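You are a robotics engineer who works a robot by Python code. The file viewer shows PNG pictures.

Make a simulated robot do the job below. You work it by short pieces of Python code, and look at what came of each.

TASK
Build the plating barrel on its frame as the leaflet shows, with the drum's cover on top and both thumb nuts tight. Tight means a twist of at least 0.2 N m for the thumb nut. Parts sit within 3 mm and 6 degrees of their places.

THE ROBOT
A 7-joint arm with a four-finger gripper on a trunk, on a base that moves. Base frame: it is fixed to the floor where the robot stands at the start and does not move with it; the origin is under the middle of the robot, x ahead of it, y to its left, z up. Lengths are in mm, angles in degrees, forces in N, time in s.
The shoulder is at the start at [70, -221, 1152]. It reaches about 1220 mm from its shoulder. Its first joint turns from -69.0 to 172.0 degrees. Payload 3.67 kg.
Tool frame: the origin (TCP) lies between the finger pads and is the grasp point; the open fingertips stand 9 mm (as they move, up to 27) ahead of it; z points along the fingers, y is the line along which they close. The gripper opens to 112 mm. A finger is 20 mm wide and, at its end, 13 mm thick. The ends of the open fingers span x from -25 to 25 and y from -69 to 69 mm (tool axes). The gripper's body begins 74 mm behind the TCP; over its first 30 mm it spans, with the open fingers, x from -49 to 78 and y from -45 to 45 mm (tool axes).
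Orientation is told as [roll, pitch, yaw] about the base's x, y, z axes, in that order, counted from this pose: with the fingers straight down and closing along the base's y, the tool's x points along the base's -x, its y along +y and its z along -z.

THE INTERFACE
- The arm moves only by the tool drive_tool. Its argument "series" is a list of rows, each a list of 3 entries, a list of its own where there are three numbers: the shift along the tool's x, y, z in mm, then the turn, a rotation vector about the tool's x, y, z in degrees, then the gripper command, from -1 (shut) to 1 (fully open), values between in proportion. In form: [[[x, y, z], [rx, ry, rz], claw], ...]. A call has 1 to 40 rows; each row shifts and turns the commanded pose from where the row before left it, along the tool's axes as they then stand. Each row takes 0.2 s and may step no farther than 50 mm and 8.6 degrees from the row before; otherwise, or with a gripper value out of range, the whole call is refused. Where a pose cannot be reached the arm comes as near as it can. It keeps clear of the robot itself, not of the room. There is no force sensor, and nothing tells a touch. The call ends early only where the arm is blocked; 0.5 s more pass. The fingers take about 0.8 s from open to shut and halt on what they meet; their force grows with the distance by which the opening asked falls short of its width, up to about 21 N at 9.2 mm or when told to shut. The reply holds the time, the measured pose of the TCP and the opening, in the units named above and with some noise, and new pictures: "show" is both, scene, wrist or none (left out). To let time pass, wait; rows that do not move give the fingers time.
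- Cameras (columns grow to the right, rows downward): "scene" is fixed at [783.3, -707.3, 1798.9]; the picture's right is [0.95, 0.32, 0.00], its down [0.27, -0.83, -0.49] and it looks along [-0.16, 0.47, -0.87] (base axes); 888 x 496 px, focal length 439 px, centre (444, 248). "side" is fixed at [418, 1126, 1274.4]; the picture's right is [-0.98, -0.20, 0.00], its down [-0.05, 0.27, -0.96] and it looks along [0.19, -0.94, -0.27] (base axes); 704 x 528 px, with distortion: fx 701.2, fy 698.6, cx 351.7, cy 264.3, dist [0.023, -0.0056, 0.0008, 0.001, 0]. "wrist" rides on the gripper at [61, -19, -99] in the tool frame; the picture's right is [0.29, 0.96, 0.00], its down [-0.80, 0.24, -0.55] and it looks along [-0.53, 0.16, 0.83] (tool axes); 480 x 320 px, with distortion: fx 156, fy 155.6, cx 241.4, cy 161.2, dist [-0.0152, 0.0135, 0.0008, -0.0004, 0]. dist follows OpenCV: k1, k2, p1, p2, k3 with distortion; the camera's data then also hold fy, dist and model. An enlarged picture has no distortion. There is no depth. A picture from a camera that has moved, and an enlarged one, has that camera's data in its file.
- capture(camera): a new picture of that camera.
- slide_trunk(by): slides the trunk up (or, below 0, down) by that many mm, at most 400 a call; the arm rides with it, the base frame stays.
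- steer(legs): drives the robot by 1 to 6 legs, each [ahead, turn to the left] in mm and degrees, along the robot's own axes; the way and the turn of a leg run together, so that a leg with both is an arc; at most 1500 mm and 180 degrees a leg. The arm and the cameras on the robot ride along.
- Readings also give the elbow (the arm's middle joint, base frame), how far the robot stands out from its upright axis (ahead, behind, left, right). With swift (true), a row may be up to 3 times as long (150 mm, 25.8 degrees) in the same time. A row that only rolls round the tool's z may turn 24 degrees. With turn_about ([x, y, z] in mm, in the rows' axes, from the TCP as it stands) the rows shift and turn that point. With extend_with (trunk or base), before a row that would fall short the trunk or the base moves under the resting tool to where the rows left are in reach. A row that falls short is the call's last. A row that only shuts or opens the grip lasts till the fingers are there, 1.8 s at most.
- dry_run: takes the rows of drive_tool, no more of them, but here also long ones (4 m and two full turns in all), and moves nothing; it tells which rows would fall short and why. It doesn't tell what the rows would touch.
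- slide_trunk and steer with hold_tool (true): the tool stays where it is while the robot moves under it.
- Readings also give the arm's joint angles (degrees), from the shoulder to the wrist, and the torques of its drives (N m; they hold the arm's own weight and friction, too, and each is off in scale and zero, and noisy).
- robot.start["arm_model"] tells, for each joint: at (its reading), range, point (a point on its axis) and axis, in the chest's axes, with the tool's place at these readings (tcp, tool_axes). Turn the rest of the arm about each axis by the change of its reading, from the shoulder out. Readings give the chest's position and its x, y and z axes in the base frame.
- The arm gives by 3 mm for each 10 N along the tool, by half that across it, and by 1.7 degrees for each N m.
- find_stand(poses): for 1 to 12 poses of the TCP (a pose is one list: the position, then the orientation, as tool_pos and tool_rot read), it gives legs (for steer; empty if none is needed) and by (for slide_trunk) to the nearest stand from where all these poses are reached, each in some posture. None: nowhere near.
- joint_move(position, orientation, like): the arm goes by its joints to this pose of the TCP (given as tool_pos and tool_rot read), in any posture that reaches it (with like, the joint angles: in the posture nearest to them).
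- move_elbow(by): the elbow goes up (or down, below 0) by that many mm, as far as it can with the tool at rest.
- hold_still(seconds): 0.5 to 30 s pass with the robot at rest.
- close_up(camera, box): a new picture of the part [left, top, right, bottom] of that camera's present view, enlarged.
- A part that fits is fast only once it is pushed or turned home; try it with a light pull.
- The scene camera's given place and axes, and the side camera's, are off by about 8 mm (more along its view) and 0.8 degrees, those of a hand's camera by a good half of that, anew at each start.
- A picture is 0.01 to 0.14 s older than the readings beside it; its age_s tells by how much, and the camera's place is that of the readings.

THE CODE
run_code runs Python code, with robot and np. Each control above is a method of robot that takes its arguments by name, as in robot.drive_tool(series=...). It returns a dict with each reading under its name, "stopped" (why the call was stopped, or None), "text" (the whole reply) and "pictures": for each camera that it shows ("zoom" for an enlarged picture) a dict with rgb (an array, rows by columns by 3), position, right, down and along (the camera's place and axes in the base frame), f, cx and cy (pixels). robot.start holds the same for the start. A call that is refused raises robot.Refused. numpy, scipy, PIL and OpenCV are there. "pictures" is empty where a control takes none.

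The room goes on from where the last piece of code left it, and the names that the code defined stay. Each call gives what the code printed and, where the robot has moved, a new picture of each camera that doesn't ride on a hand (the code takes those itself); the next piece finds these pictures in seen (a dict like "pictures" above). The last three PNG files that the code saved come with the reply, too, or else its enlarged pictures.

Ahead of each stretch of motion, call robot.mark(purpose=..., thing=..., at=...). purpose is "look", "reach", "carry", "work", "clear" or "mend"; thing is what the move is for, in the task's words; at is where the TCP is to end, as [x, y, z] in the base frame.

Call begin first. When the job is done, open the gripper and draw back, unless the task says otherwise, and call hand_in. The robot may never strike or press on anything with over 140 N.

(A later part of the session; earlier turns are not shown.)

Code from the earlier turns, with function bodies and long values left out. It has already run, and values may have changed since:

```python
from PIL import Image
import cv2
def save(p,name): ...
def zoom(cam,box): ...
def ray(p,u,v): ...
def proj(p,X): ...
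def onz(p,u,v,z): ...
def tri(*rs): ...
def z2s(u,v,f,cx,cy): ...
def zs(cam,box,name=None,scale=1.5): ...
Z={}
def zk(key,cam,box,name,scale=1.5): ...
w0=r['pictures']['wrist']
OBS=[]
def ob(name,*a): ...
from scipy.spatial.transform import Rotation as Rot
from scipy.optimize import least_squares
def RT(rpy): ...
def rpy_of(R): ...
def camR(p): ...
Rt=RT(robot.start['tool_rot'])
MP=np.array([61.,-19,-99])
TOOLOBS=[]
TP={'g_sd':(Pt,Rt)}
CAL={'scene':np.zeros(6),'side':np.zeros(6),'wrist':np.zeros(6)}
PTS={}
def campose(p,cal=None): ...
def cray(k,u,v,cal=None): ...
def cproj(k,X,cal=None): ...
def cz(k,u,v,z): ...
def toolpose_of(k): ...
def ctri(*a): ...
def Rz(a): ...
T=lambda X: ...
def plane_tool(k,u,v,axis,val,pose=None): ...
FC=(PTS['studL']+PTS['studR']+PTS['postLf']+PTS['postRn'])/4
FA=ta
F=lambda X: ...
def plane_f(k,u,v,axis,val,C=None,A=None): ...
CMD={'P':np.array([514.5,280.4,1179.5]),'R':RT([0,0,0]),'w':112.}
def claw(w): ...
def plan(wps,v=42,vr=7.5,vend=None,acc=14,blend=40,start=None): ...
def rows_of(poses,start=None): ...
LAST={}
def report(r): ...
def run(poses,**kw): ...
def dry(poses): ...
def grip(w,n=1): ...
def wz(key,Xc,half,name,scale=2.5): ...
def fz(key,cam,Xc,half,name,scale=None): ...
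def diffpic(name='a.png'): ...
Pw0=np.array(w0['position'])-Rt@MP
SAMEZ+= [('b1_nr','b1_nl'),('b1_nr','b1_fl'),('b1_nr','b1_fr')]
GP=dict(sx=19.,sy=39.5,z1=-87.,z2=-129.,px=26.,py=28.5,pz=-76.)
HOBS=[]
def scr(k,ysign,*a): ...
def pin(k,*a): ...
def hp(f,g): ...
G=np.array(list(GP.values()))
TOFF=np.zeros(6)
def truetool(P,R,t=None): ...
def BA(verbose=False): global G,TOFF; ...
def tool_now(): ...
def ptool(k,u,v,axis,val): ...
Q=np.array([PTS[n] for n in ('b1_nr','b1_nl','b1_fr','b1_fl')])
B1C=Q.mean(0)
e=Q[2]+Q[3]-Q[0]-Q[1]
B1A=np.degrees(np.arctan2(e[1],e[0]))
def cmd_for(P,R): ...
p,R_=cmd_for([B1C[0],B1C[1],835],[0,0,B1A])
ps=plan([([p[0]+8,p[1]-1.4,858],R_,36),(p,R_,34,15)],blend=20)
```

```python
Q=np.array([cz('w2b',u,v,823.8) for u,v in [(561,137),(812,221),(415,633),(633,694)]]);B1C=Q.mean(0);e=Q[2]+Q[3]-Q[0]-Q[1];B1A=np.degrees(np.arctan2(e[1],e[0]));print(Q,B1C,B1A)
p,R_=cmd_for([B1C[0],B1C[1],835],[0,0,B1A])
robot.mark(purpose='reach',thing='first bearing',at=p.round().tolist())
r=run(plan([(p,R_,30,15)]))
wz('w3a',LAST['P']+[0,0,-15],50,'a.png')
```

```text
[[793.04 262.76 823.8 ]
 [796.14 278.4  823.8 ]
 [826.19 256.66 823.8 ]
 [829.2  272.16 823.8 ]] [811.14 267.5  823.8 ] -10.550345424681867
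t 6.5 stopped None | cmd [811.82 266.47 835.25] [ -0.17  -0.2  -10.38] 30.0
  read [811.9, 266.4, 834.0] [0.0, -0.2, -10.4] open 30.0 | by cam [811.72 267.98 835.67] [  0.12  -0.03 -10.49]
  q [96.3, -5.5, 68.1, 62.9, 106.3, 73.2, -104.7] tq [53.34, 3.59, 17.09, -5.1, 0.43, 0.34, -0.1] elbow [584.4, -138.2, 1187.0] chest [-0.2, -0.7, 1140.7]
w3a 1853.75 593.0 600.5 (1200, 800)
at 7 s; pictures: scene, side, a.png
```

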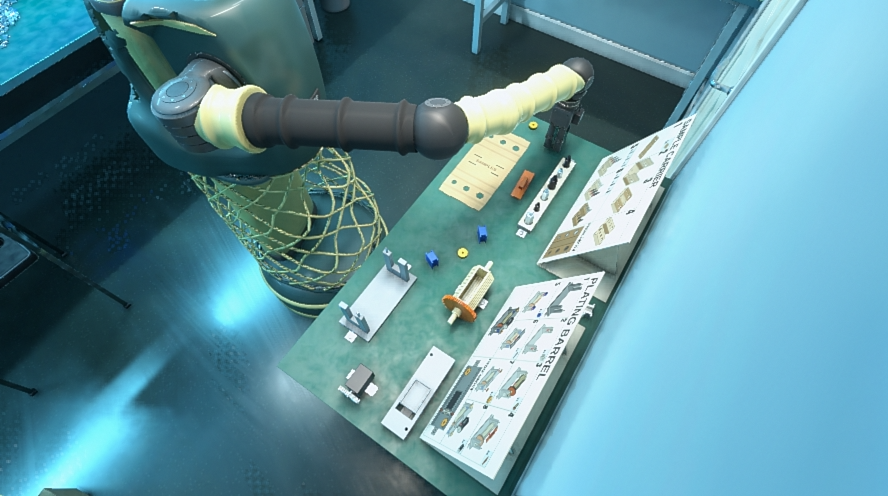

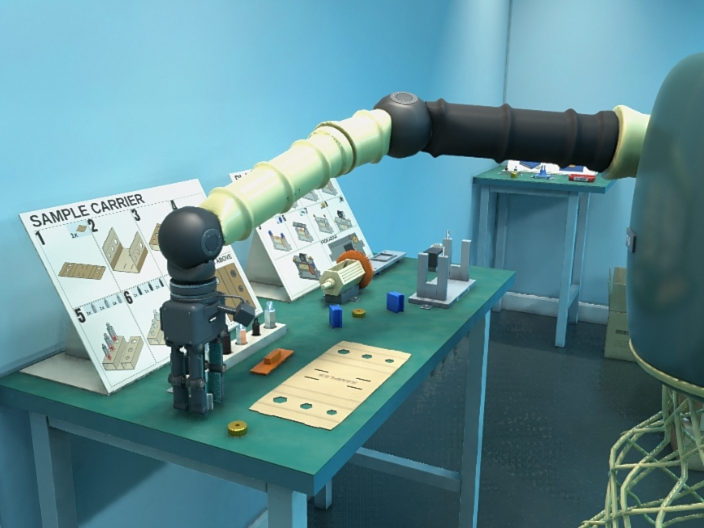

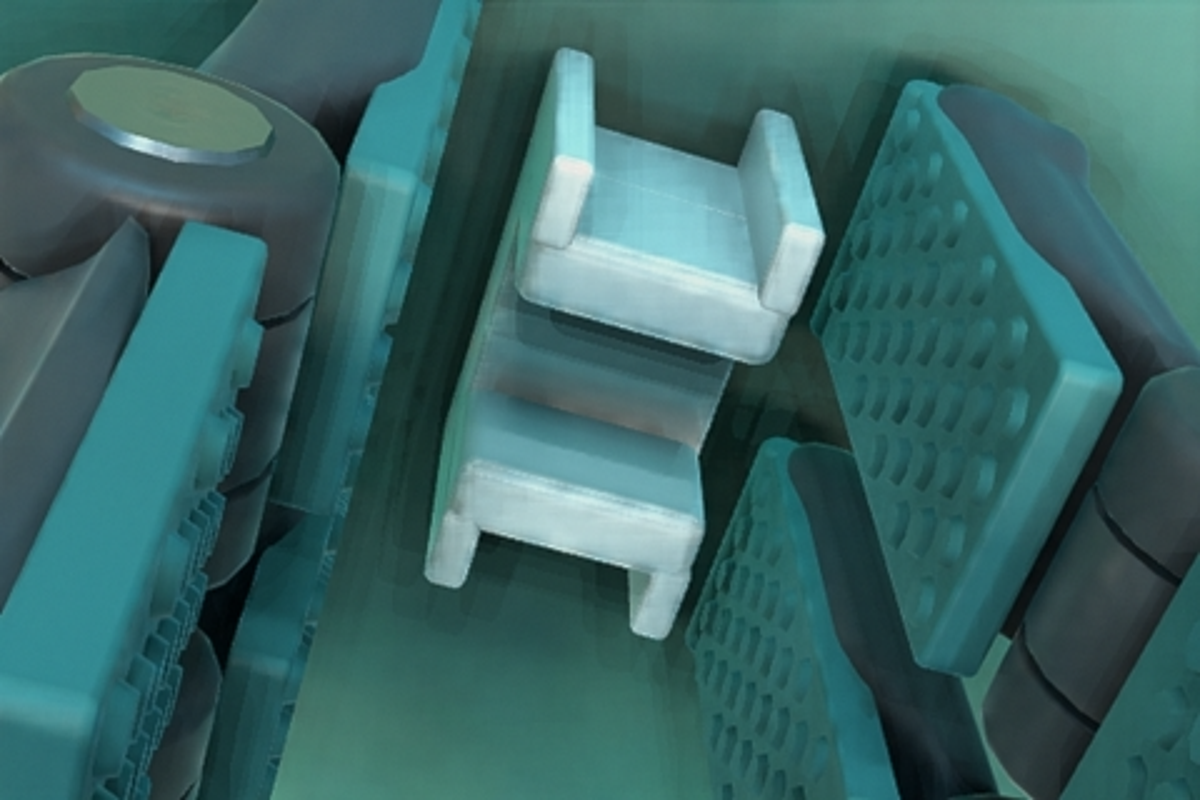

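```python
Q=np.array([cz('w3a',u,v,823.8) for u,v in [(572,161),(804,230),(443,583),(649,636)]]);print(Q.mean(0))
def frame_fit():
    global FC,FA,ZP
    FC=(PTS['studL']+PTS['studR']+PTS['postLf']+PTS['postRn'])/4;FC[2]=0
    e=(PTS['studL']+PTS['postLf'])-(PTS['studR']+PTS['postRn']);FA=np.degrees(np.arctan2(e[1],e[0]))-90;ZP=PTS['postLf'][2]
    print('frame',FC,FA,ZP,[F(PTS[n]) for n in ('studL','studR','postLf','postRn')])
def FW(x,y,z): return FC+Rz(FA)@np.array([x,y,z],float)
frame_fit()
robot.mark(purpose='reach',thing='first bearing',at=CMD['P'].round().tolist())
r=run(grip(10))
wz('w3b',LAST['P']+[0,0,-15],50,'a.png')
assert 13<r['opening']<20
p,R_=cmd_for(FW(0,80,972),[0,0,FA])
p0=CMD['P'].copy()
ps=plan([(p0+[-5,-5,95],None,None),(p+[30,60,30],R_,None),(p,R_,None)],blend=60);dry(ps)
robot.mark(purpose='carry',thing='first bearing',at=FW(0,80,882).round().tolist())
r=run(ps)
wz('w4a',LAST['P']+[0,0,-40],60,'b.png')
fz('g4_sd','side',LAST['P']+[0,0,20],100,'c.png')
```

```text
[810.83 268.41 823.8 ]
frame [ 506.3  -372.91    0.  ] -14.789571125920986 907.4549214183047 [array([-22.52,  80.42, 927.36]), array([ 22.42, -80.07, 927.38]), array([ 22.52,  79.81, 907.45]), array([-22.42, -80.16, 907.4 ])]
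t 7.1 stopped None | cmd [811.82 266.47 835.25] [ -0.17  -0.2  -10.38] 10
  read [812.1, 266.5, 833.6] [0.0, -0.2, -10.4] open 19.2 | by cam [811.88 267.98 835.34] [  0.12  -0.   -10.49]
  q [96.3, -5.5, 68.1, 62.8, 106.3, 73.2, -104.8] tq [54.5, 4.38, 16.84, -4.61, 0.27, 0.18, 0.05] elbow [580.5, -134.9, 1183.9] chest [-0.2, -0.7, 1140.7]
w3b 1853.75 593.0 600.5 (1200, 800)
20 rows; every row is in reach
t 11.7 stopped None | cmd [ 526.94 -296.93  972.48] [ -0.31  -0.16 -14.77] 10.0
  read [527.1, -297.5, 970.8] [-0.3, -0.2, -15.0] open 19.2 | by cam [ 526.52 -296.43  972.75] [  0.04  -0.04 -15.04]
  q [123.9, 68.7, 58.2, 133.4, 98.6, 82.4, -104.2] tq [26.09, -13.72, 16.75, -2.53, 0.44, 0.37, 0.04] elbow [258.6, -696.9, 1252.3] chest [-0.9, -0.5, 1148.4]
w4a 1548.5 594.0 683.25 (1200, 800)
g4_sd 4889.8 131.9 877.3 (1408, 1050)
at 12 s; pictures: scene, side, a.png, b.png, c.png
```

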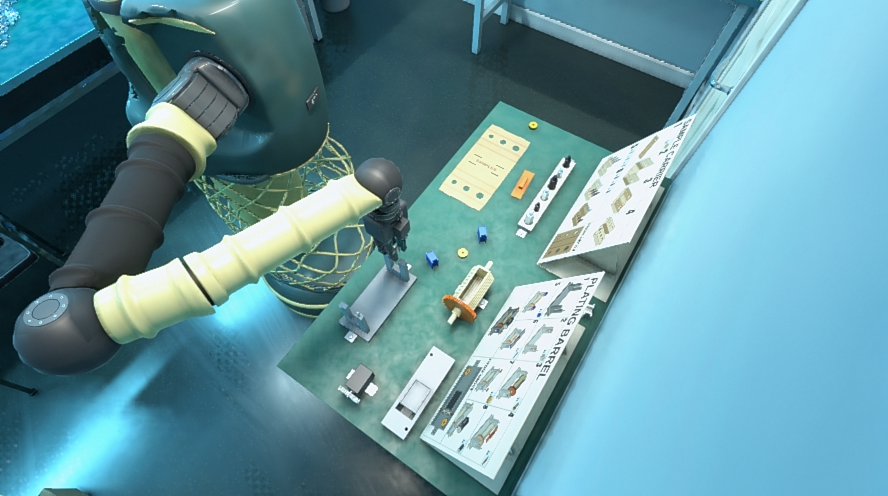

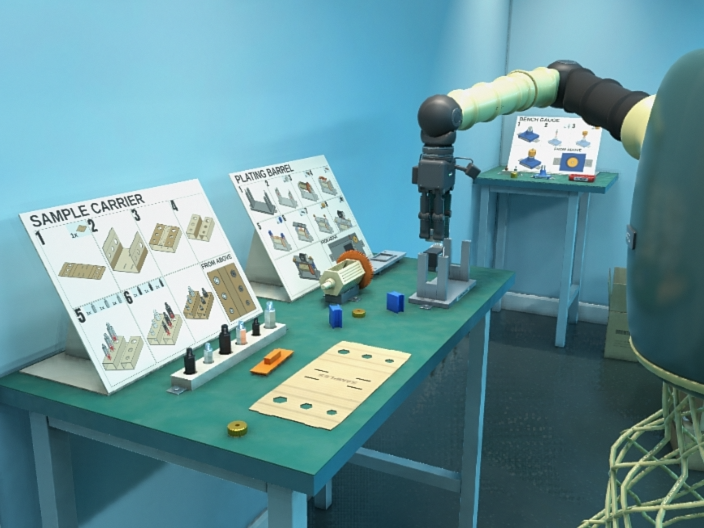

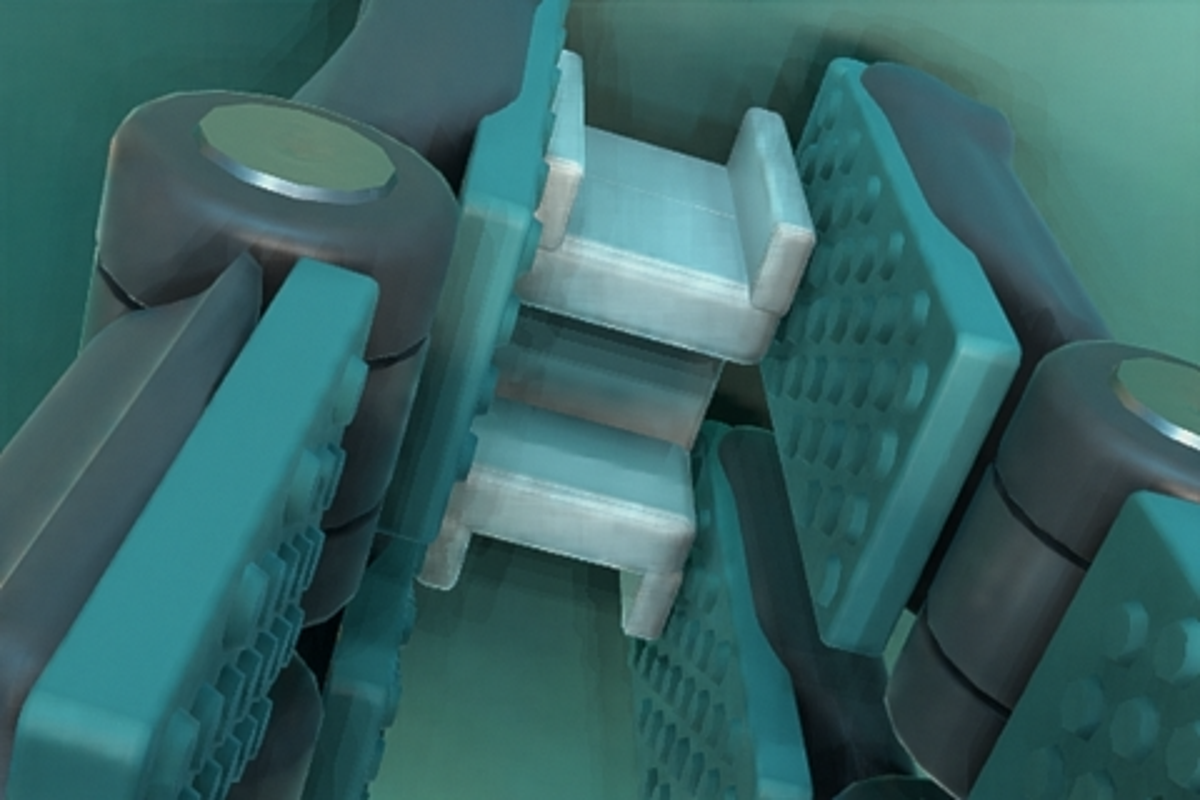

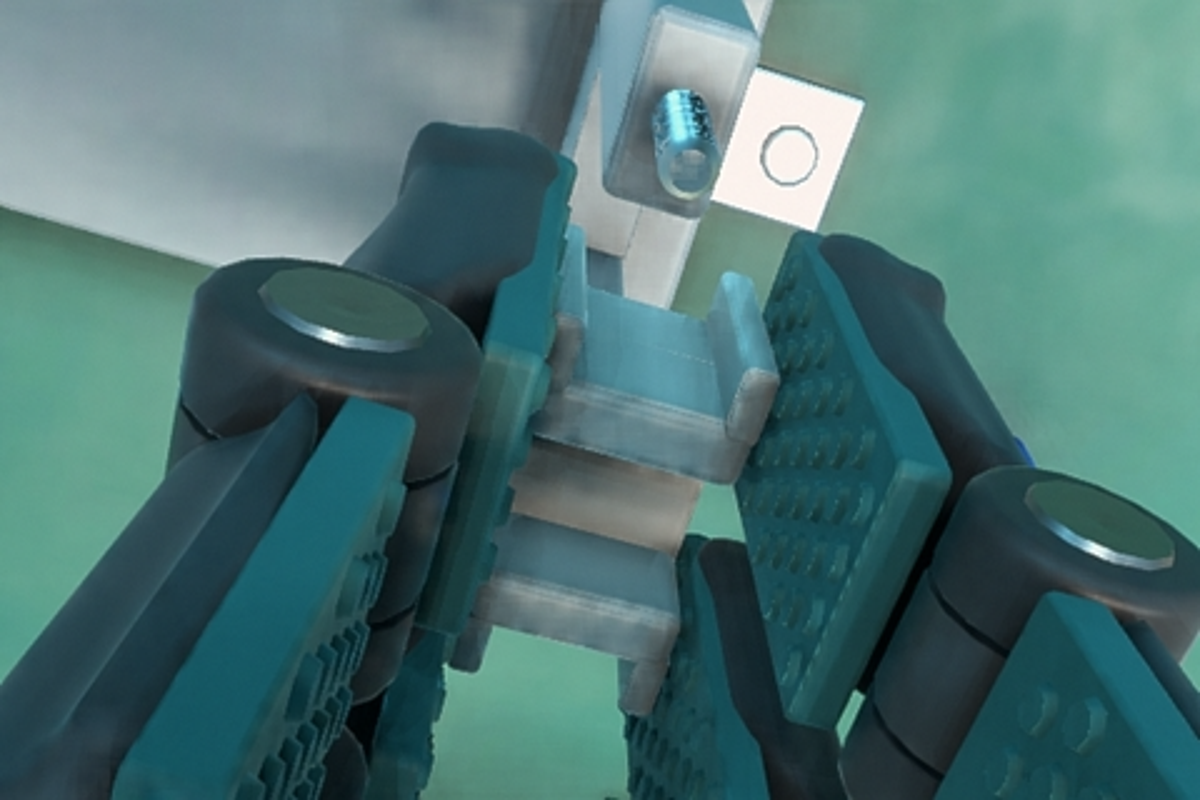

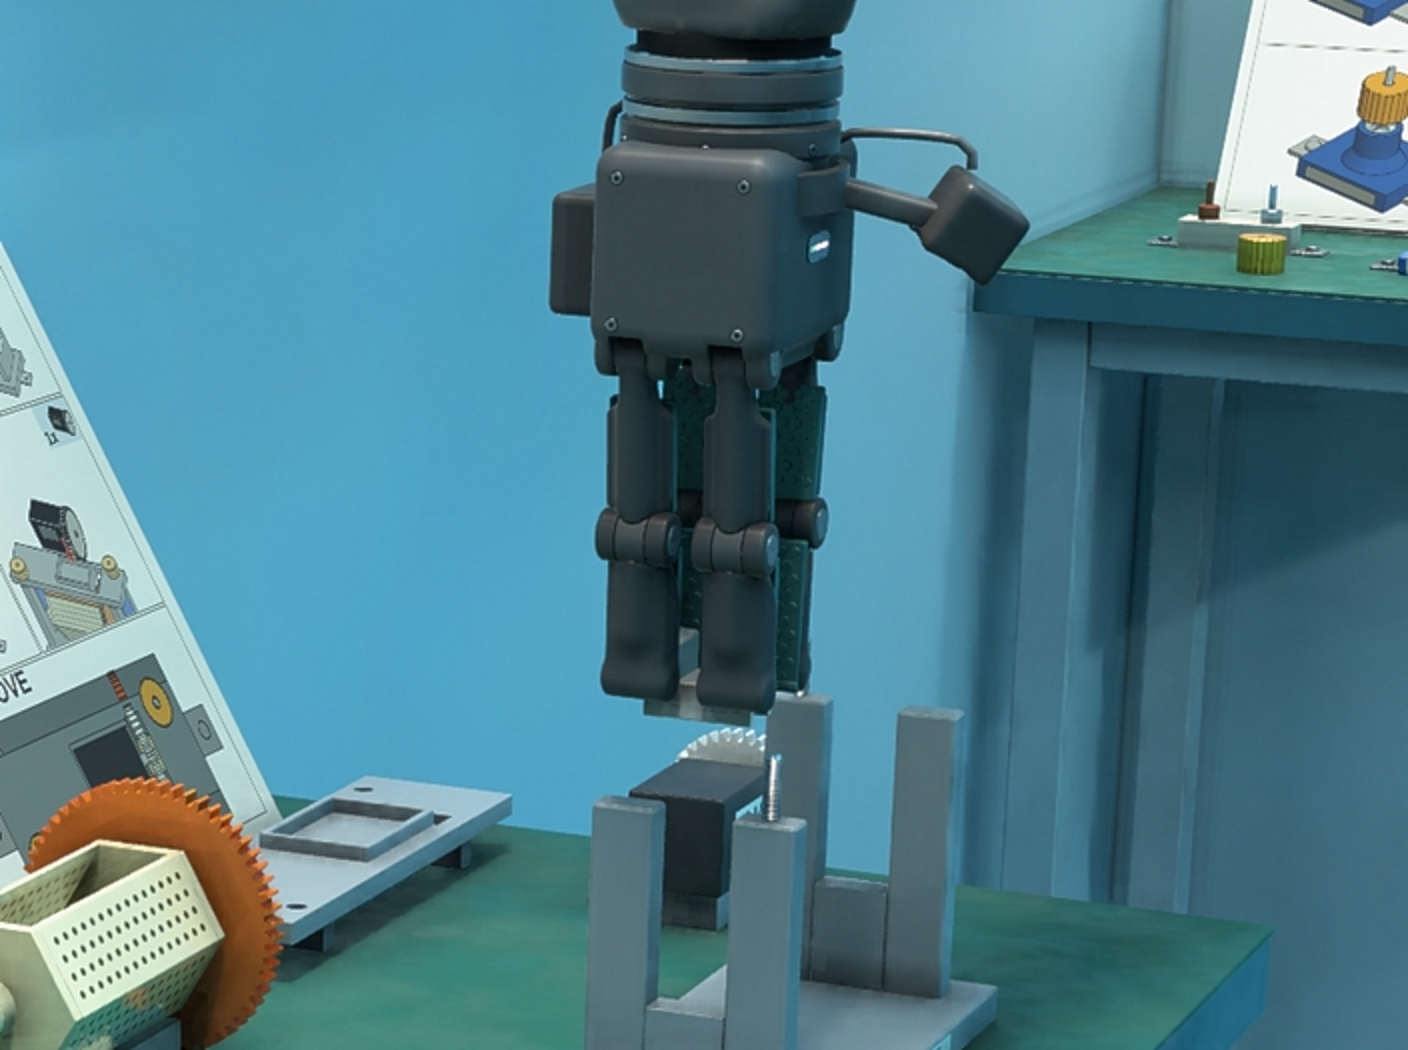

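```python
scr('g4_sd',1,(-1,1,611,324),(1,1,737,335),(-1,2,616,177),(1,2,743,186))
ob('studL',('w4a',689,173));ob('tab_nr',('g4_sd',1275,927))
wz('w4b',PTS['studR'],60,'a.png')
fz('g4_sc','scene',LAST['P']+[0,0,20],70,'b.png')
z=zk('w4f','wrist',[0,0,480,320],'c.png',3)
```

```text
w4b 1544.0 2275.25 949.5 (1200, 800)
g4_sc 4132.200000000001 1174.75 461.65000000000003 (1332, 744)
w4f 466.79999999999995 723.0999999999999 484.90000000000003 (1440, 960)
at 12 s; pictures: a.png, b.png, c.png
```

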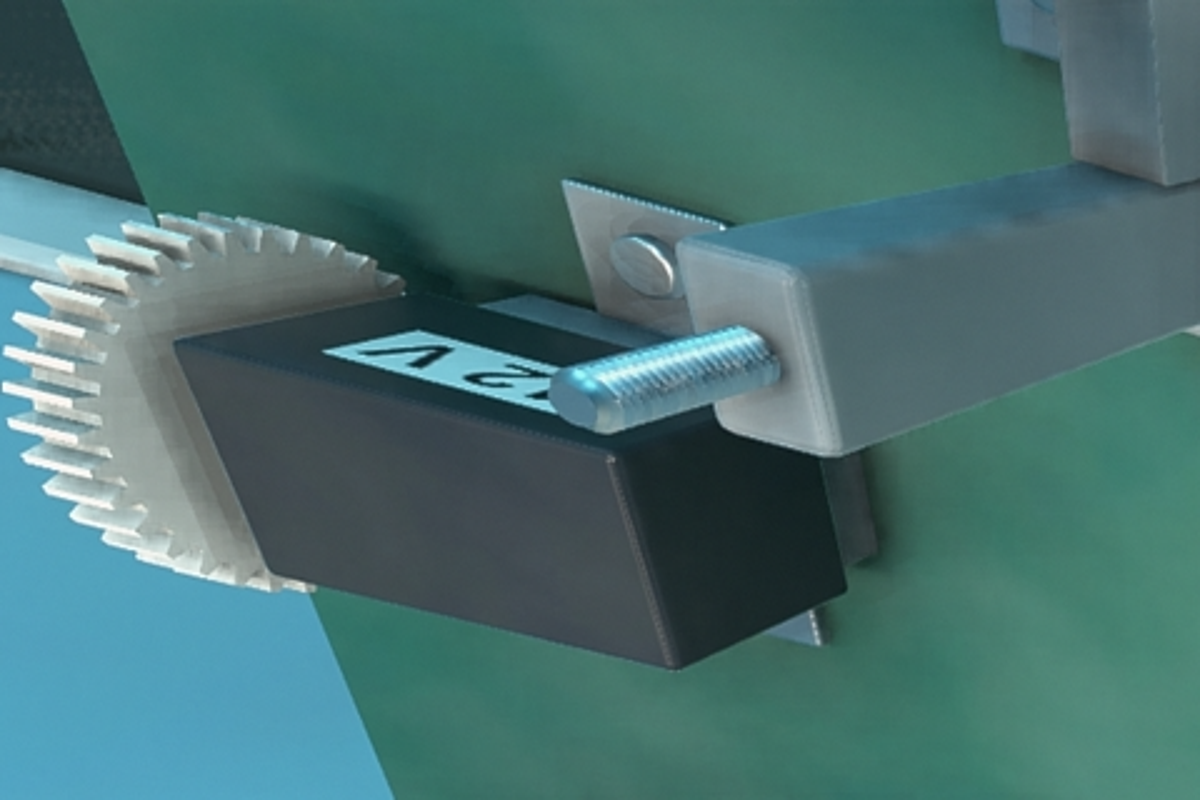

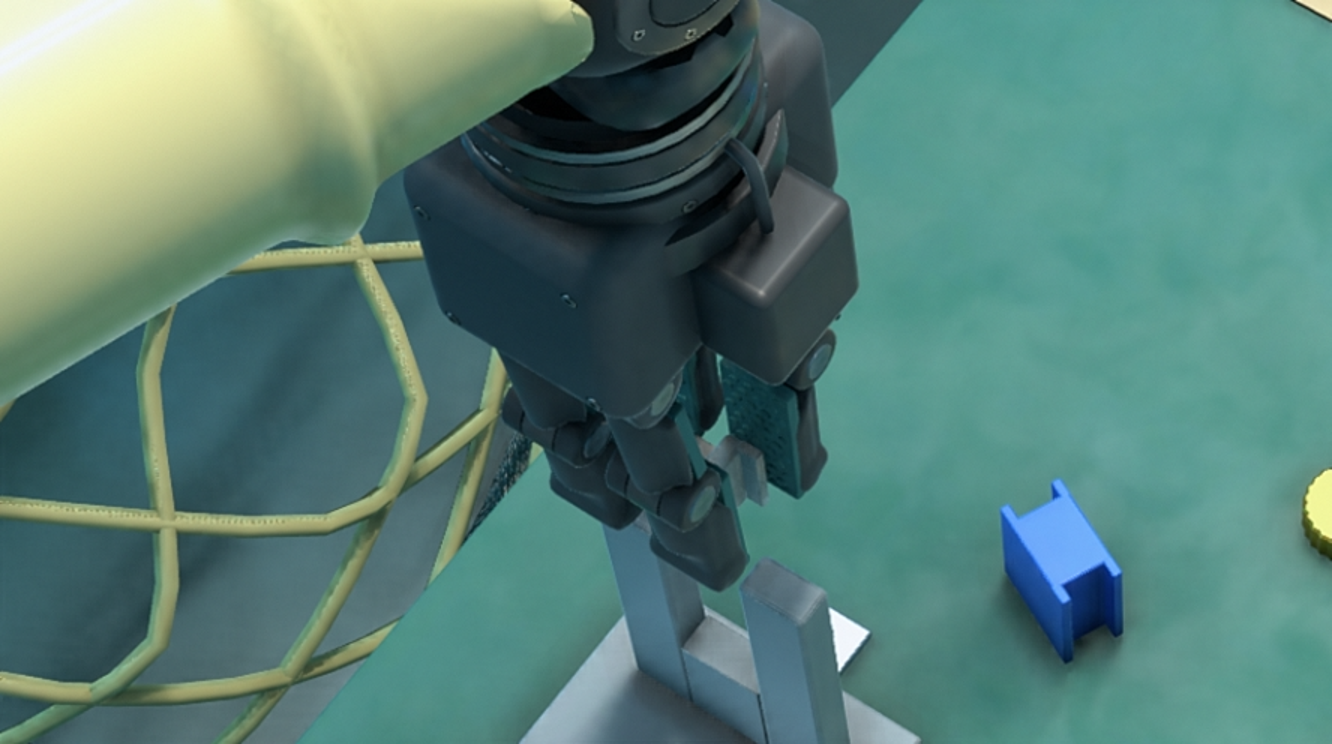

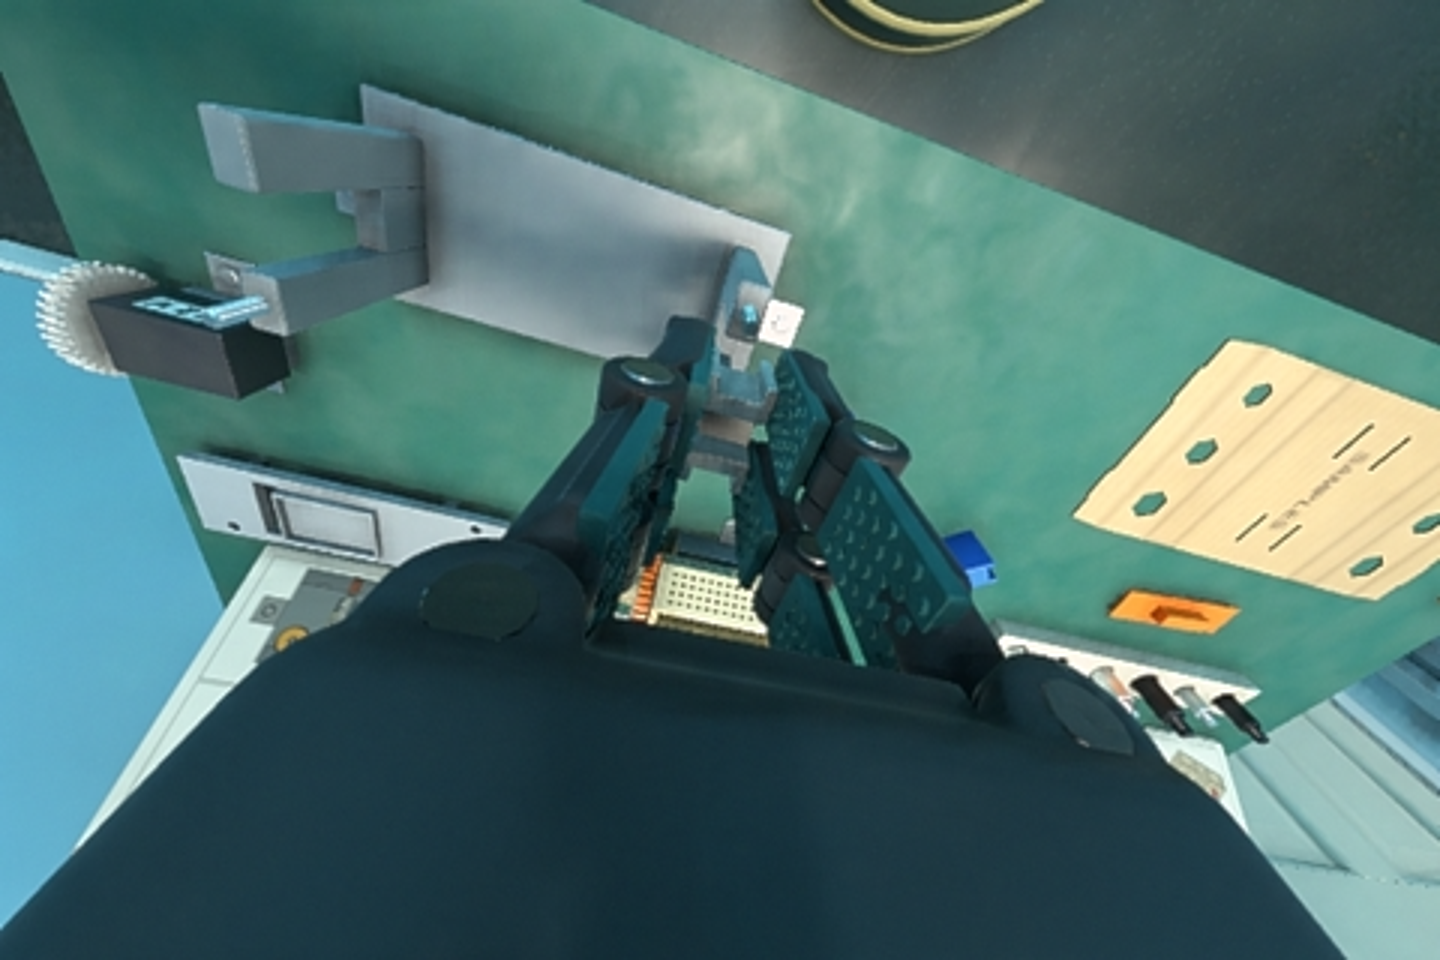

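```python
scr('g4_sc',-1,(1,2,421,213),(-1,2,568,300),(1,1,453,318),(-1,1,592,403));pin('g4_sc',(-1,1,820,360),(-1,-1,661,403))
ob('studR',('w4b',574,403));ob('mo_nl',('w4b',612,458));ob('mo_fl',('w4b',676,668));ob('mo_fr',('w4b',270,572))
ob('bholeL',('w4f',476,529));ob('bholeR',('w4f',234,525));ob('card_nr',('w4f',1229,340));ob('baseRn',('w4f',363,85))
ob('fscrewL',('w4a',789,156),('fr_sd',483,972));ob('fscrewR',('fr_sc2',448,583));SAMEZ.append(('fscrewL','fscrewR'))
BA(['studL','studR','postLf','postRn','tab_nl','tab_nr','nut1','nut2','mo_nl','bholeL','bholeR','fscrewL','fscrewR'])
frame_fit()
# models: boxes as (centre, size) in the part's frame
def box_edges(c,s):
    c=np.array(c,float);h=np.array(s,float)/2;E=[]
    for ax in range(3):
        o=[i for i in range(3) if i!=ax]
        for a in(-1,1):
            for b in(-1,1):
                p=np.zeros(3);p[o[0]]=a*h[o[0]];p[o[1]]=b*h[o[1]];q=p.copy();p[ax]=-h[ax];q[ax]=h[ax];E.append((c+p,c+q))
    return E
def circ(c,r,ax=2,n=24):
    t=np.linspace(0,2*np.pi,n+1);o=[i for i in range(3) if i!=ax];P=np.zeros((n+1,3));P[:,o[0]]=r*np.cos(t);P[:,o[1]]=r*np.sin(t);P+=c
    return list(zip(P[:-1],P[1:]))
def Hsec(h,z0=0):
    pts=[(-16.65,-9.25),(16.65,-9.25),(16.65,-6.5),(11.7,-6.5),(11.7,6.5),(16.65,6.5),(16.65,9.25),(-16.65,9.25),(-16.65,6.5),(-11.7,6.5),(-11.7,-6.5),(-16.65,-6.5)]
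    E=[]
    for i,p in enumerate(pts):
        q=pts[(i+1)%12]
        E+=[(np.array([*p,z0]),np.array([*q,z0])),(np.array([*p,z0+h]),np.array([*q,z0+h])),(np.array([*p,z0]),np.array([*p,z0+h]))]
    return E
def frame_edges():
    E=[]
    for sy in(-1,1):
        for sx in(-1,1): E+=box_edges((sx*22.3,sy*80,ZP-48),(20.2,12,96))
        E+=circ((-sy*22.4,sy*80,ZP+20),2.5)+circ((-sy*22.4,sy*80,ZP),2.5)
    return E+box_edges((0,0,ZP-102),(90,200,12))
def overlay(k,items,name):
    im=np.ascontiguousarray(Z[k]['rgb']).copy();o,Rc=campose(Z[k])
    for E,P,R,col in items:
        A=np.array([e[0] for e in E])@R.T+P;B=np.array([e[1] for e in E])@R.T+P
        ok=((A-o)@Rc[:,2]>5)&((B-o)@Rc[:,2]>5)
        for a,b in zip(cproj(k,A[ok]),cproj(k,B[ok])):
            if max(abs(a).max(),abs(b).max())<2e4: cv2.line(im,tuple((a*16).round().astype(int)),tuple((b*16).round().astype(int)),col,1,cv2.LINE_AA,4)
    Image.fromarray(im).save(name)
FLIP=np.diag([-1.,1,-1])
Pn,Rn=tool_now();print(F(Pn),rpy_of(Rn))
print('bearing in tool',[ptool('w4a',u,v,2,11.1) for u,v in [(761,373),(462,668),(637,713),(566,318)]],[ptool('w3b',u,v,2,11.1) for u,v in [(795,229),(433,586),(642,636),(564,161)]])
def held(k,E,off,yaw=0,col=(255,0,0)):
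    P,R=truetool(*toolpose_of(k));return (E,P+R@np.array(off,float),R@FLIP@Rz(yaw),col)
def fr(col=(255,255,0)): return (frame_edges(),FC,Rz(FA),col)
overlay('w4a',[fr(),held('w4a',Hsec(24.3),[0.5,0,35.4])],'a.png')
fz('g4b_sd','side',LAST['P']+[0,0,-50],50,'b.png')
overlay('g4b_sd',[fr(),held('g4b_sd',Hsec(24.3),[0.5,0,35.4])],'b.png')
```

```text
{'scene': array([  6.11,  -4.45, -22.44,  -0.59,  -0.15,  -0.23]), 'side': array([-2.97, -0.86, -8.44,  0.33,  0.13, -0.66]), 'wrist': array([ 0.43,  5.23, -1.28,  0.24,  0.2 , -0.04])} G [  19.05   40.57  -87.22 -129.3    26.46   28.41  -77.65] TOFF [-0.64  0.81  0.34  0.04  0.04  0.21] cost 315.24896674787703 sd [1.52 1.5  1.24 0.06 0.06 0.03 0.99 1.07 1.05 0.02 0.02 0.02 0.93 0.98 1.02 0.04 0.03 0.03 0.06 0.25 0.38 0.38 0.21 0.16 0.41 0.93 0.92 0.96 0.1  0.09 0.12]
studL [ 505.8  -288.08  928.47] [0.96 0.95 1.05]
studR [ 508.01 -454.52  928.49] [0.98 0.97 1.05]
postLf [ 549.04 -300.09  908.59] [0.98 1.01 1.06]
postRn [ 464.74 -443.11  908.56] [0.98 1.   1.06]
nut1 [ 663.18 -180.82  811.77] [0.98 0.98 1.06]
nut2 [735.55 320.28 811.8 ] [0.97 1.   1.06]
bholeL [ 676.49 -463.15  822.28] [1.02 1.03 1.07]
bholeR [ 678.84 -629.64  822.23] [1.04 1.05 1.08]
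mo_nl [ 537.77 -537.9   848.77] [0.99 0.98 1.07]
tab_nl [608.35 397.98 800.14] [0.98 1.02 1.09]
tab_nr [ 343.26 -597.31  800.16] [1.02 1.04 1.09]
fscrewL [ 535.5  -262.73  806.3 ] [0.98 0.98 1.08]
fscrewR [ 477.52 -479.88  806.3 ] [1.04 1.02 1.11]
  res mo_nl fr_sd [-0.29  0.76]
  res cov_fl w0b [-0.28 -0.67]
  res rack_f w0b [-0.34 -0.56]
  res k1b w0a [0.39 0.63]
  res tab_nl w0b [0.52 0.38]
  res rscrew w0b [-0.08  0.72]
  res bholeL w4f [-0.07  0.7 ]
  res bholeR w4f [-0.25  0.85]
  res baseRn w4f [-0.94 -0.1 ]
  res [25. 56.  9.] w0c [-0.62  0.07]
  res [ 5. 56.  9.] w0c [-0.9   0.09]
  res [-5. 56.  9.] w0c [-0.8  -0.08]
  res [-25.  56.   9.] w0c [-0.94 -0.12]
  res [  5. -56.   9.] w0b [ 0.65 -0.09]
  res [ -5. -56.   9.] w0b [ 0.68 -0.09]
  res [-15.  62.   9.] g_sd [-0.07 -0.98]
  res [15. 62.  9.] g_sd [-0.33 -0.97]
  res ('s', 1, 1, 1) g1_sd [-0.65  0.17]
  res ('s', 1, 1, 2) g1_sd [-0.95  0.13]
  res ('p', 1, -1, 0) g1_sd [ 0.48 -0.46]
  res ('p', 1, -1, 0) g2b_sd [0.75 0.13]
  res ('p', -1, 1, 0) g4_sc [ -0.57 -31.45]
frame [ 506.9  -371.45    0.  ] -14.85641663088019 908.590658802879 [array([-22.43,  80.3 , 928.47]), array([ 22.37, -80.01, 928.49]), array([ 22.43,  79.78, 908.59]), array([-22.37, -80.07, 908.56])]
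[  0.37  78.35 972.42] [ -0.     0.01 -15.25]
bearing in tool [array([17.75,  7.61, 11.1 ]), array([-15.72,  -7.88,  11.1 ]), array([-15.78,   8.31,  11.1 ]), array([17.55, -8.22, 11.1 ])] [array([17.8 ,  7.74, 11.1 ]), array([-16.09,  -7.94,  11.1 ]), array([-15.82,   8.13,  11.1 ]), array([17.77, -7.99, 11.1 ])]
g4b_sd 9779.6 -428.1 759.9 (1408, 1050)
at 12 s; pictures: a.png, b.png
```

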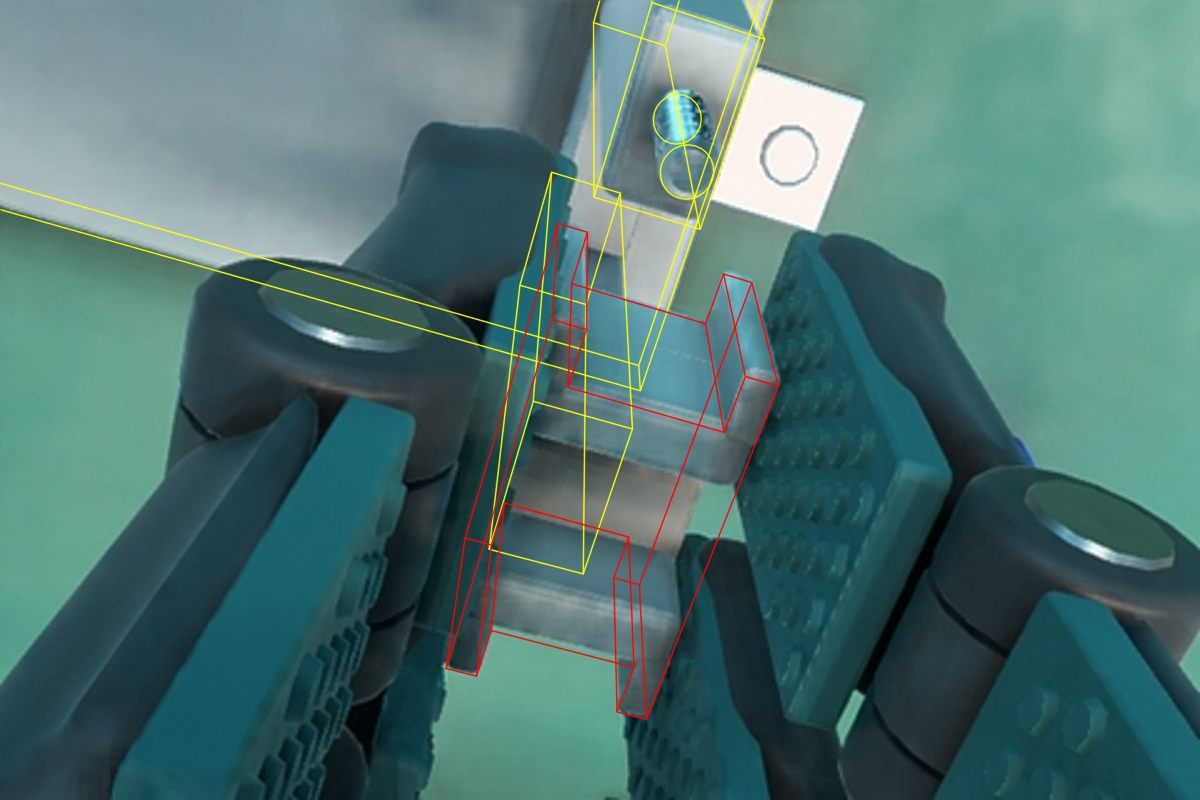

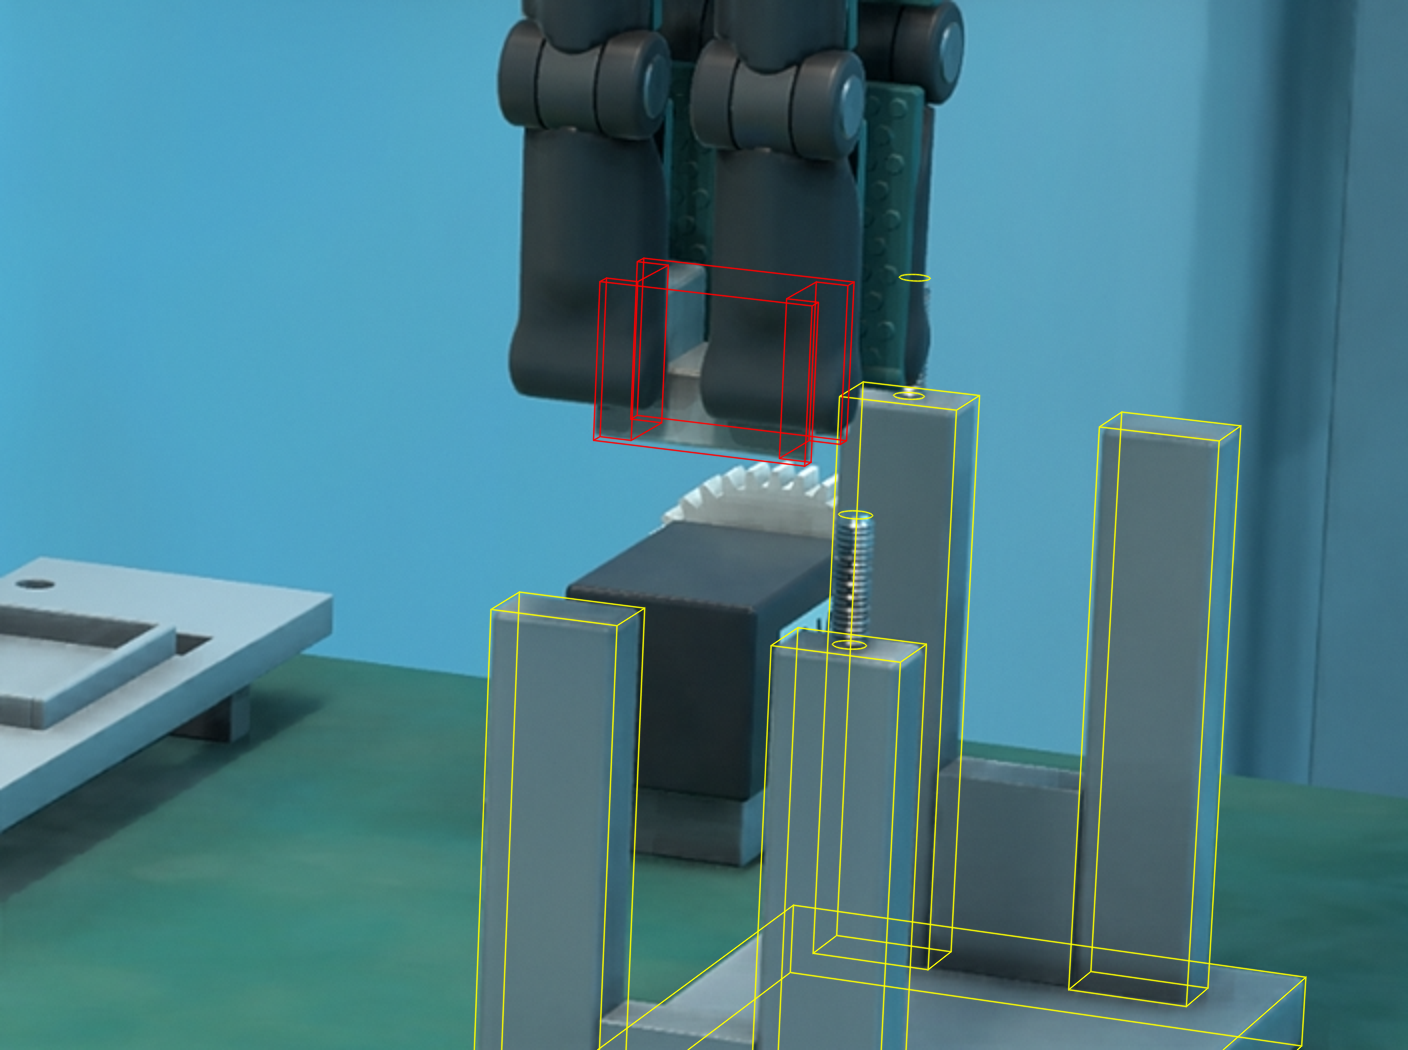

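```python
HOBS[:]=[h for h in HOBS if not(h[0]==('p',-1,1,0) and h[1]=='g4_sc')]
TOOLOBS[:]=[(p,k,u,v,1.5) for p,k,u,v,s in TOOLOBS if k!='g_sd']
BA(['studL','studR','tab_nl']);frame_fit()
Pn,Rn=tool_now();print(F(Pn),rpy_of(Rn))
Q=np.array([ptool('w4a',u,v,2,11.1) for u,v in [(761,373),(462,668),(637,713),(566,318)]]);print(Q,Q.mean(0))
Q=np.array([ptool('w4a',u,v,2,35.4) for u,v in [(738,275),(574,228)]]);print(Q,Q.mean(0))
print([ptool('g4b_sd',u,v,1,9.25) for u,v in [(597,441),(808,464)]])
wz('w4c',PTS['studL']+[8,0,-10],35,'a.png')
overlay('w4c',[fr(),held('w4c',Hsec(24.3),[0.8,0,35.4])],'b.png')
```

```text
{'scene': array([  5.91,  -3.1 , -21.46,  -0.56,  -0.15,  -0.22]), 'side': array([-2.69,  0.34, -8.26,  0.34,  0.13, -0.65]), 'wrist': array([ 0.2 ,  4.64, -0.64,  0.25,  0.22, -0.02])} G [  19.04   40.76  -85.96 -128.05   26.17   28.59  -76.46] TOFF [-0.49  0.75  0.22 -0.02  0.04  0.05] cost 71.93136621357215 sd [1.52 1.55 1.42 0.06 0.06 0.03 0.97 1.32 1.06 0.02 0.02 0.02 0.92 1.07 1.19 0.04 0.03 0.03 0.06 0.27 0.98 0.98 0.24 0.17 0.98 0.91 0.91 0.96 0.11 0.1  0.13]
studL [ 505.68 -288.31  927.33] [0.95 0.95 1.31]
studR [ 507.88 -454.89  927.36] [0.96 0.97 1.31]
tab_nl [608.2  397.93 798.97] [0.96 1.01 1.34]
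  res mo_nl fr_sd [-0.31  0.73]
  res cov_fl w0b [-0.29 -0.71]
  res rack_f w0b [-0.39 -0.61]
  res k1b w0a [0.4  0.64]
  res tab_nl w0b [0.54 0.34]
  res rscrew w0b [-0.12  0.67]
  res bholeL w4f [-0.13  0.64]
  res bholeR w4f [-0.26  0.83]
  res baseRn w4f [-0.91 -0.07]
  res [ -5. -56.   9.] w0b [0.53 0.39]
  res ('s', -1, 1, 1) g1_sd [-0.51  0.33]
  res ('s', 1, 1, 1) g1_sd [-0.59  0.2 ]
  res ('s', 1, 1, 2) g1_sd [-0.86  0.14]
  res ('p', 1, -1, 0) g1_sd [ 0.37 -0.57]
  res ('p', 1, -1, 0) g2b_sd [ 0.63 -0.02]
frame [ 506.76 -371.76    0.  ] -14.853459747549365 907.4279552491907 [array([-22.44,  80.39, 927.33]), array([ 22.39, -80.06, 927.36]), array([ 22.44,  79.75, 907.43]), array([-22.39, -80.08, 907.4 ])]
[  0.28  78.63 972.54] [  0.06   0.   -15.09]
[[ 18.03   7.26  11.1 ]
 [-15.12  -8.19  11.1 ]
 [-15.2    7.85  11.1 ]
 [ 17.86  -8.44  11.1 ]] [ 1.39 -0.38 11.1 ]
[[17.64  7.52 35.4 ]
 [17.4  -7.93 35.4 ]] [17.52 -0.21 35.4 ]
[array([-15.46,   9.25,  36.68]), array([17.75,  9.25, 36.29])]
w4c 2632.0 471.5 1193.75 (1200, 800)
at 12 s; pictures: a.png, b.png
```

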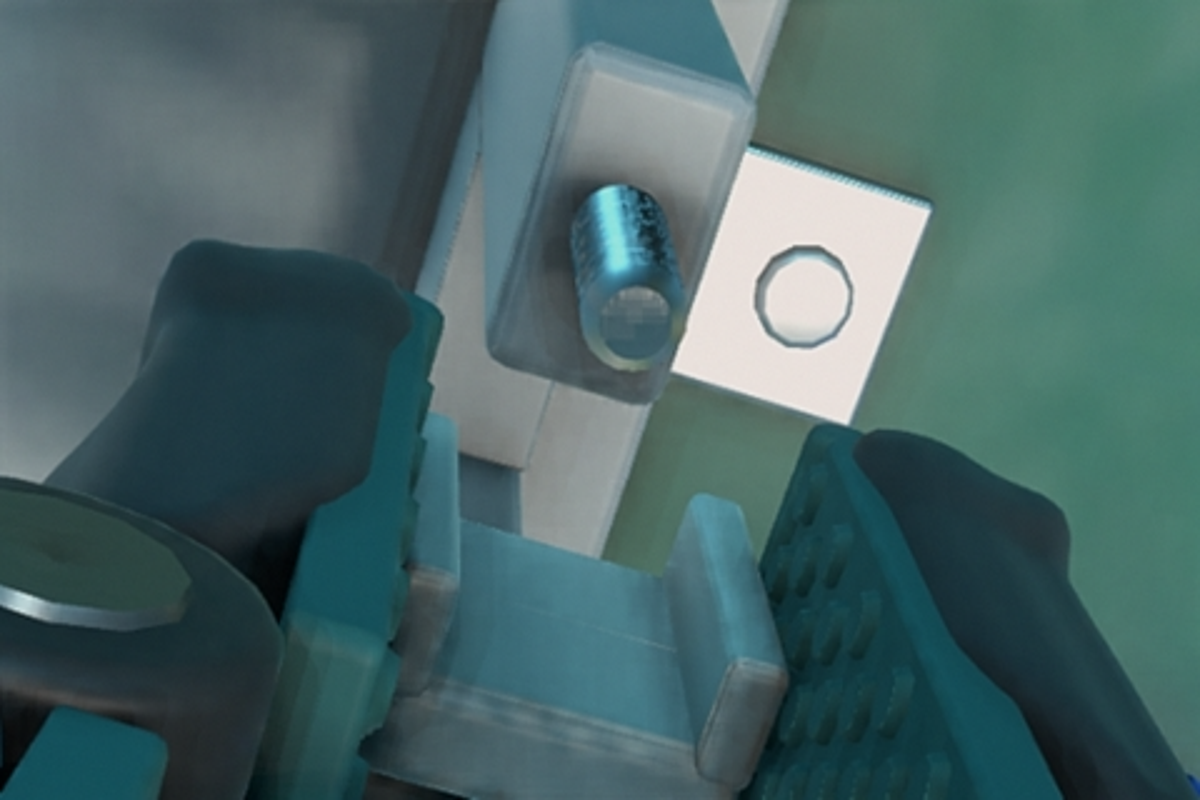

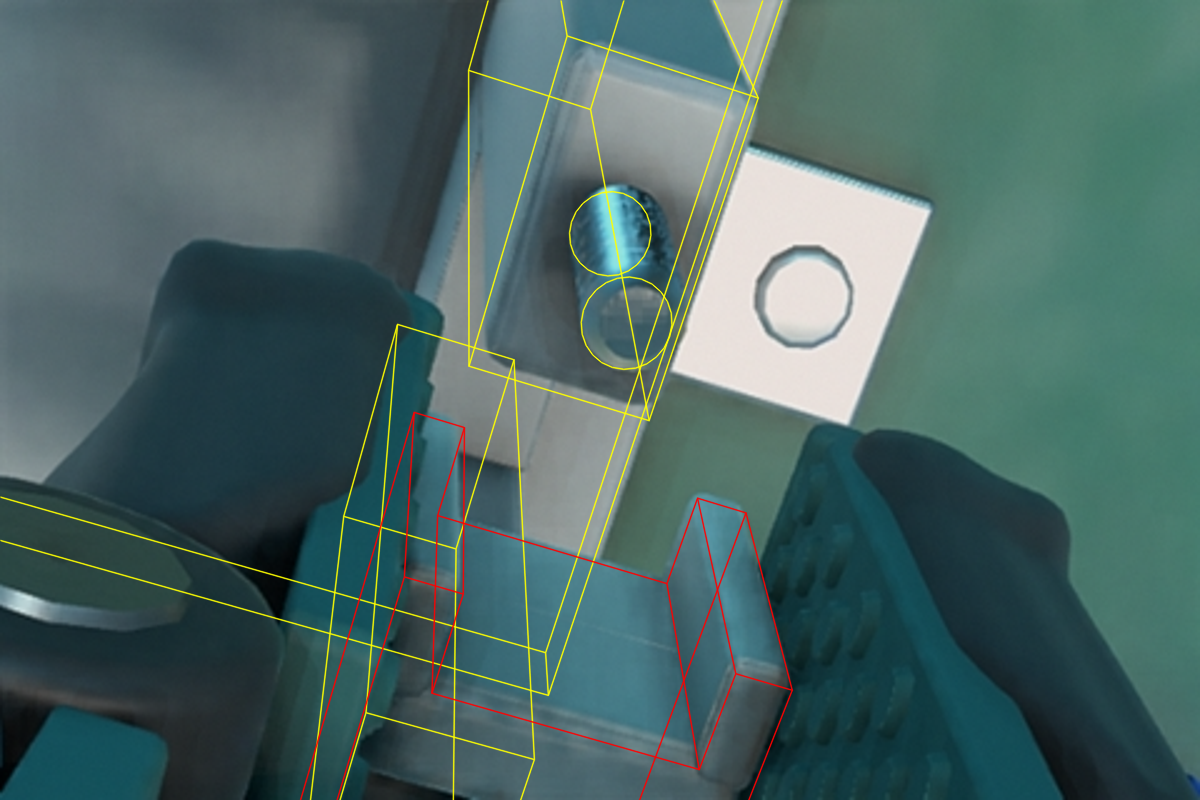

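```python
OFF=np.array([1.1,-0.25,36.4])
def tool_for(Xpart,off,yaw):
    R=RT([0,0,yaw]);return np.array(Xpart,float)-R@np.array(off),R
p,R_=cmd_for(*tool_for(FW(-0.15,80.3,ZP+2.5),OFF,FA))
r=run(plan([(p,R_,None,15)]))
Pn,Rn=tool_now();print('part',F(Pn+Rn@OFF),rpy_of(Rn))
wz('w5a',FW(-14,80,ZP+5),35,'a.png')
fz('g5_sd','side',FW(0,80,ZP+10),45,'b.png')
fz('g5_sc','scene',FW(0,80,ZP+10),40,'c.png')
```

```text
t 13.1 stopped None | cmd [ 528.08 -295.24  946.27] [ -0.38  -0.16 -14.53] 10.0
  read [527.4, -295.8, 945.0] [-0.2, -0.1, -14.6] open 19.2 | by cam [ 528.16 -294.59  946.26] [ -0.12   0.   -14.51]
  q [121.9, 68.1, 56.7, 133.4, 96.0, 80.1, -104.0] tq [27.64, -13.15, 16.76, -1.73, 0.36, 0.21, 0.07] elbow [268.3, -692.4, 1246.1] chest [-1.1, -0.7, 1148.4]
part [  0.26  80.51 909.64] [ -0.1    0.04 -14.56]
w5a 2665.5 521.75 1109.0 (1200, 800)
g5_sd 10944.4 -563.3 756.9 (1408, 1050)
g5_sc 7254.299999999999 1492.9 264.85 (1332, 744)
at 13 s; pictures: scene, side, a.png, b.png, c.png
```

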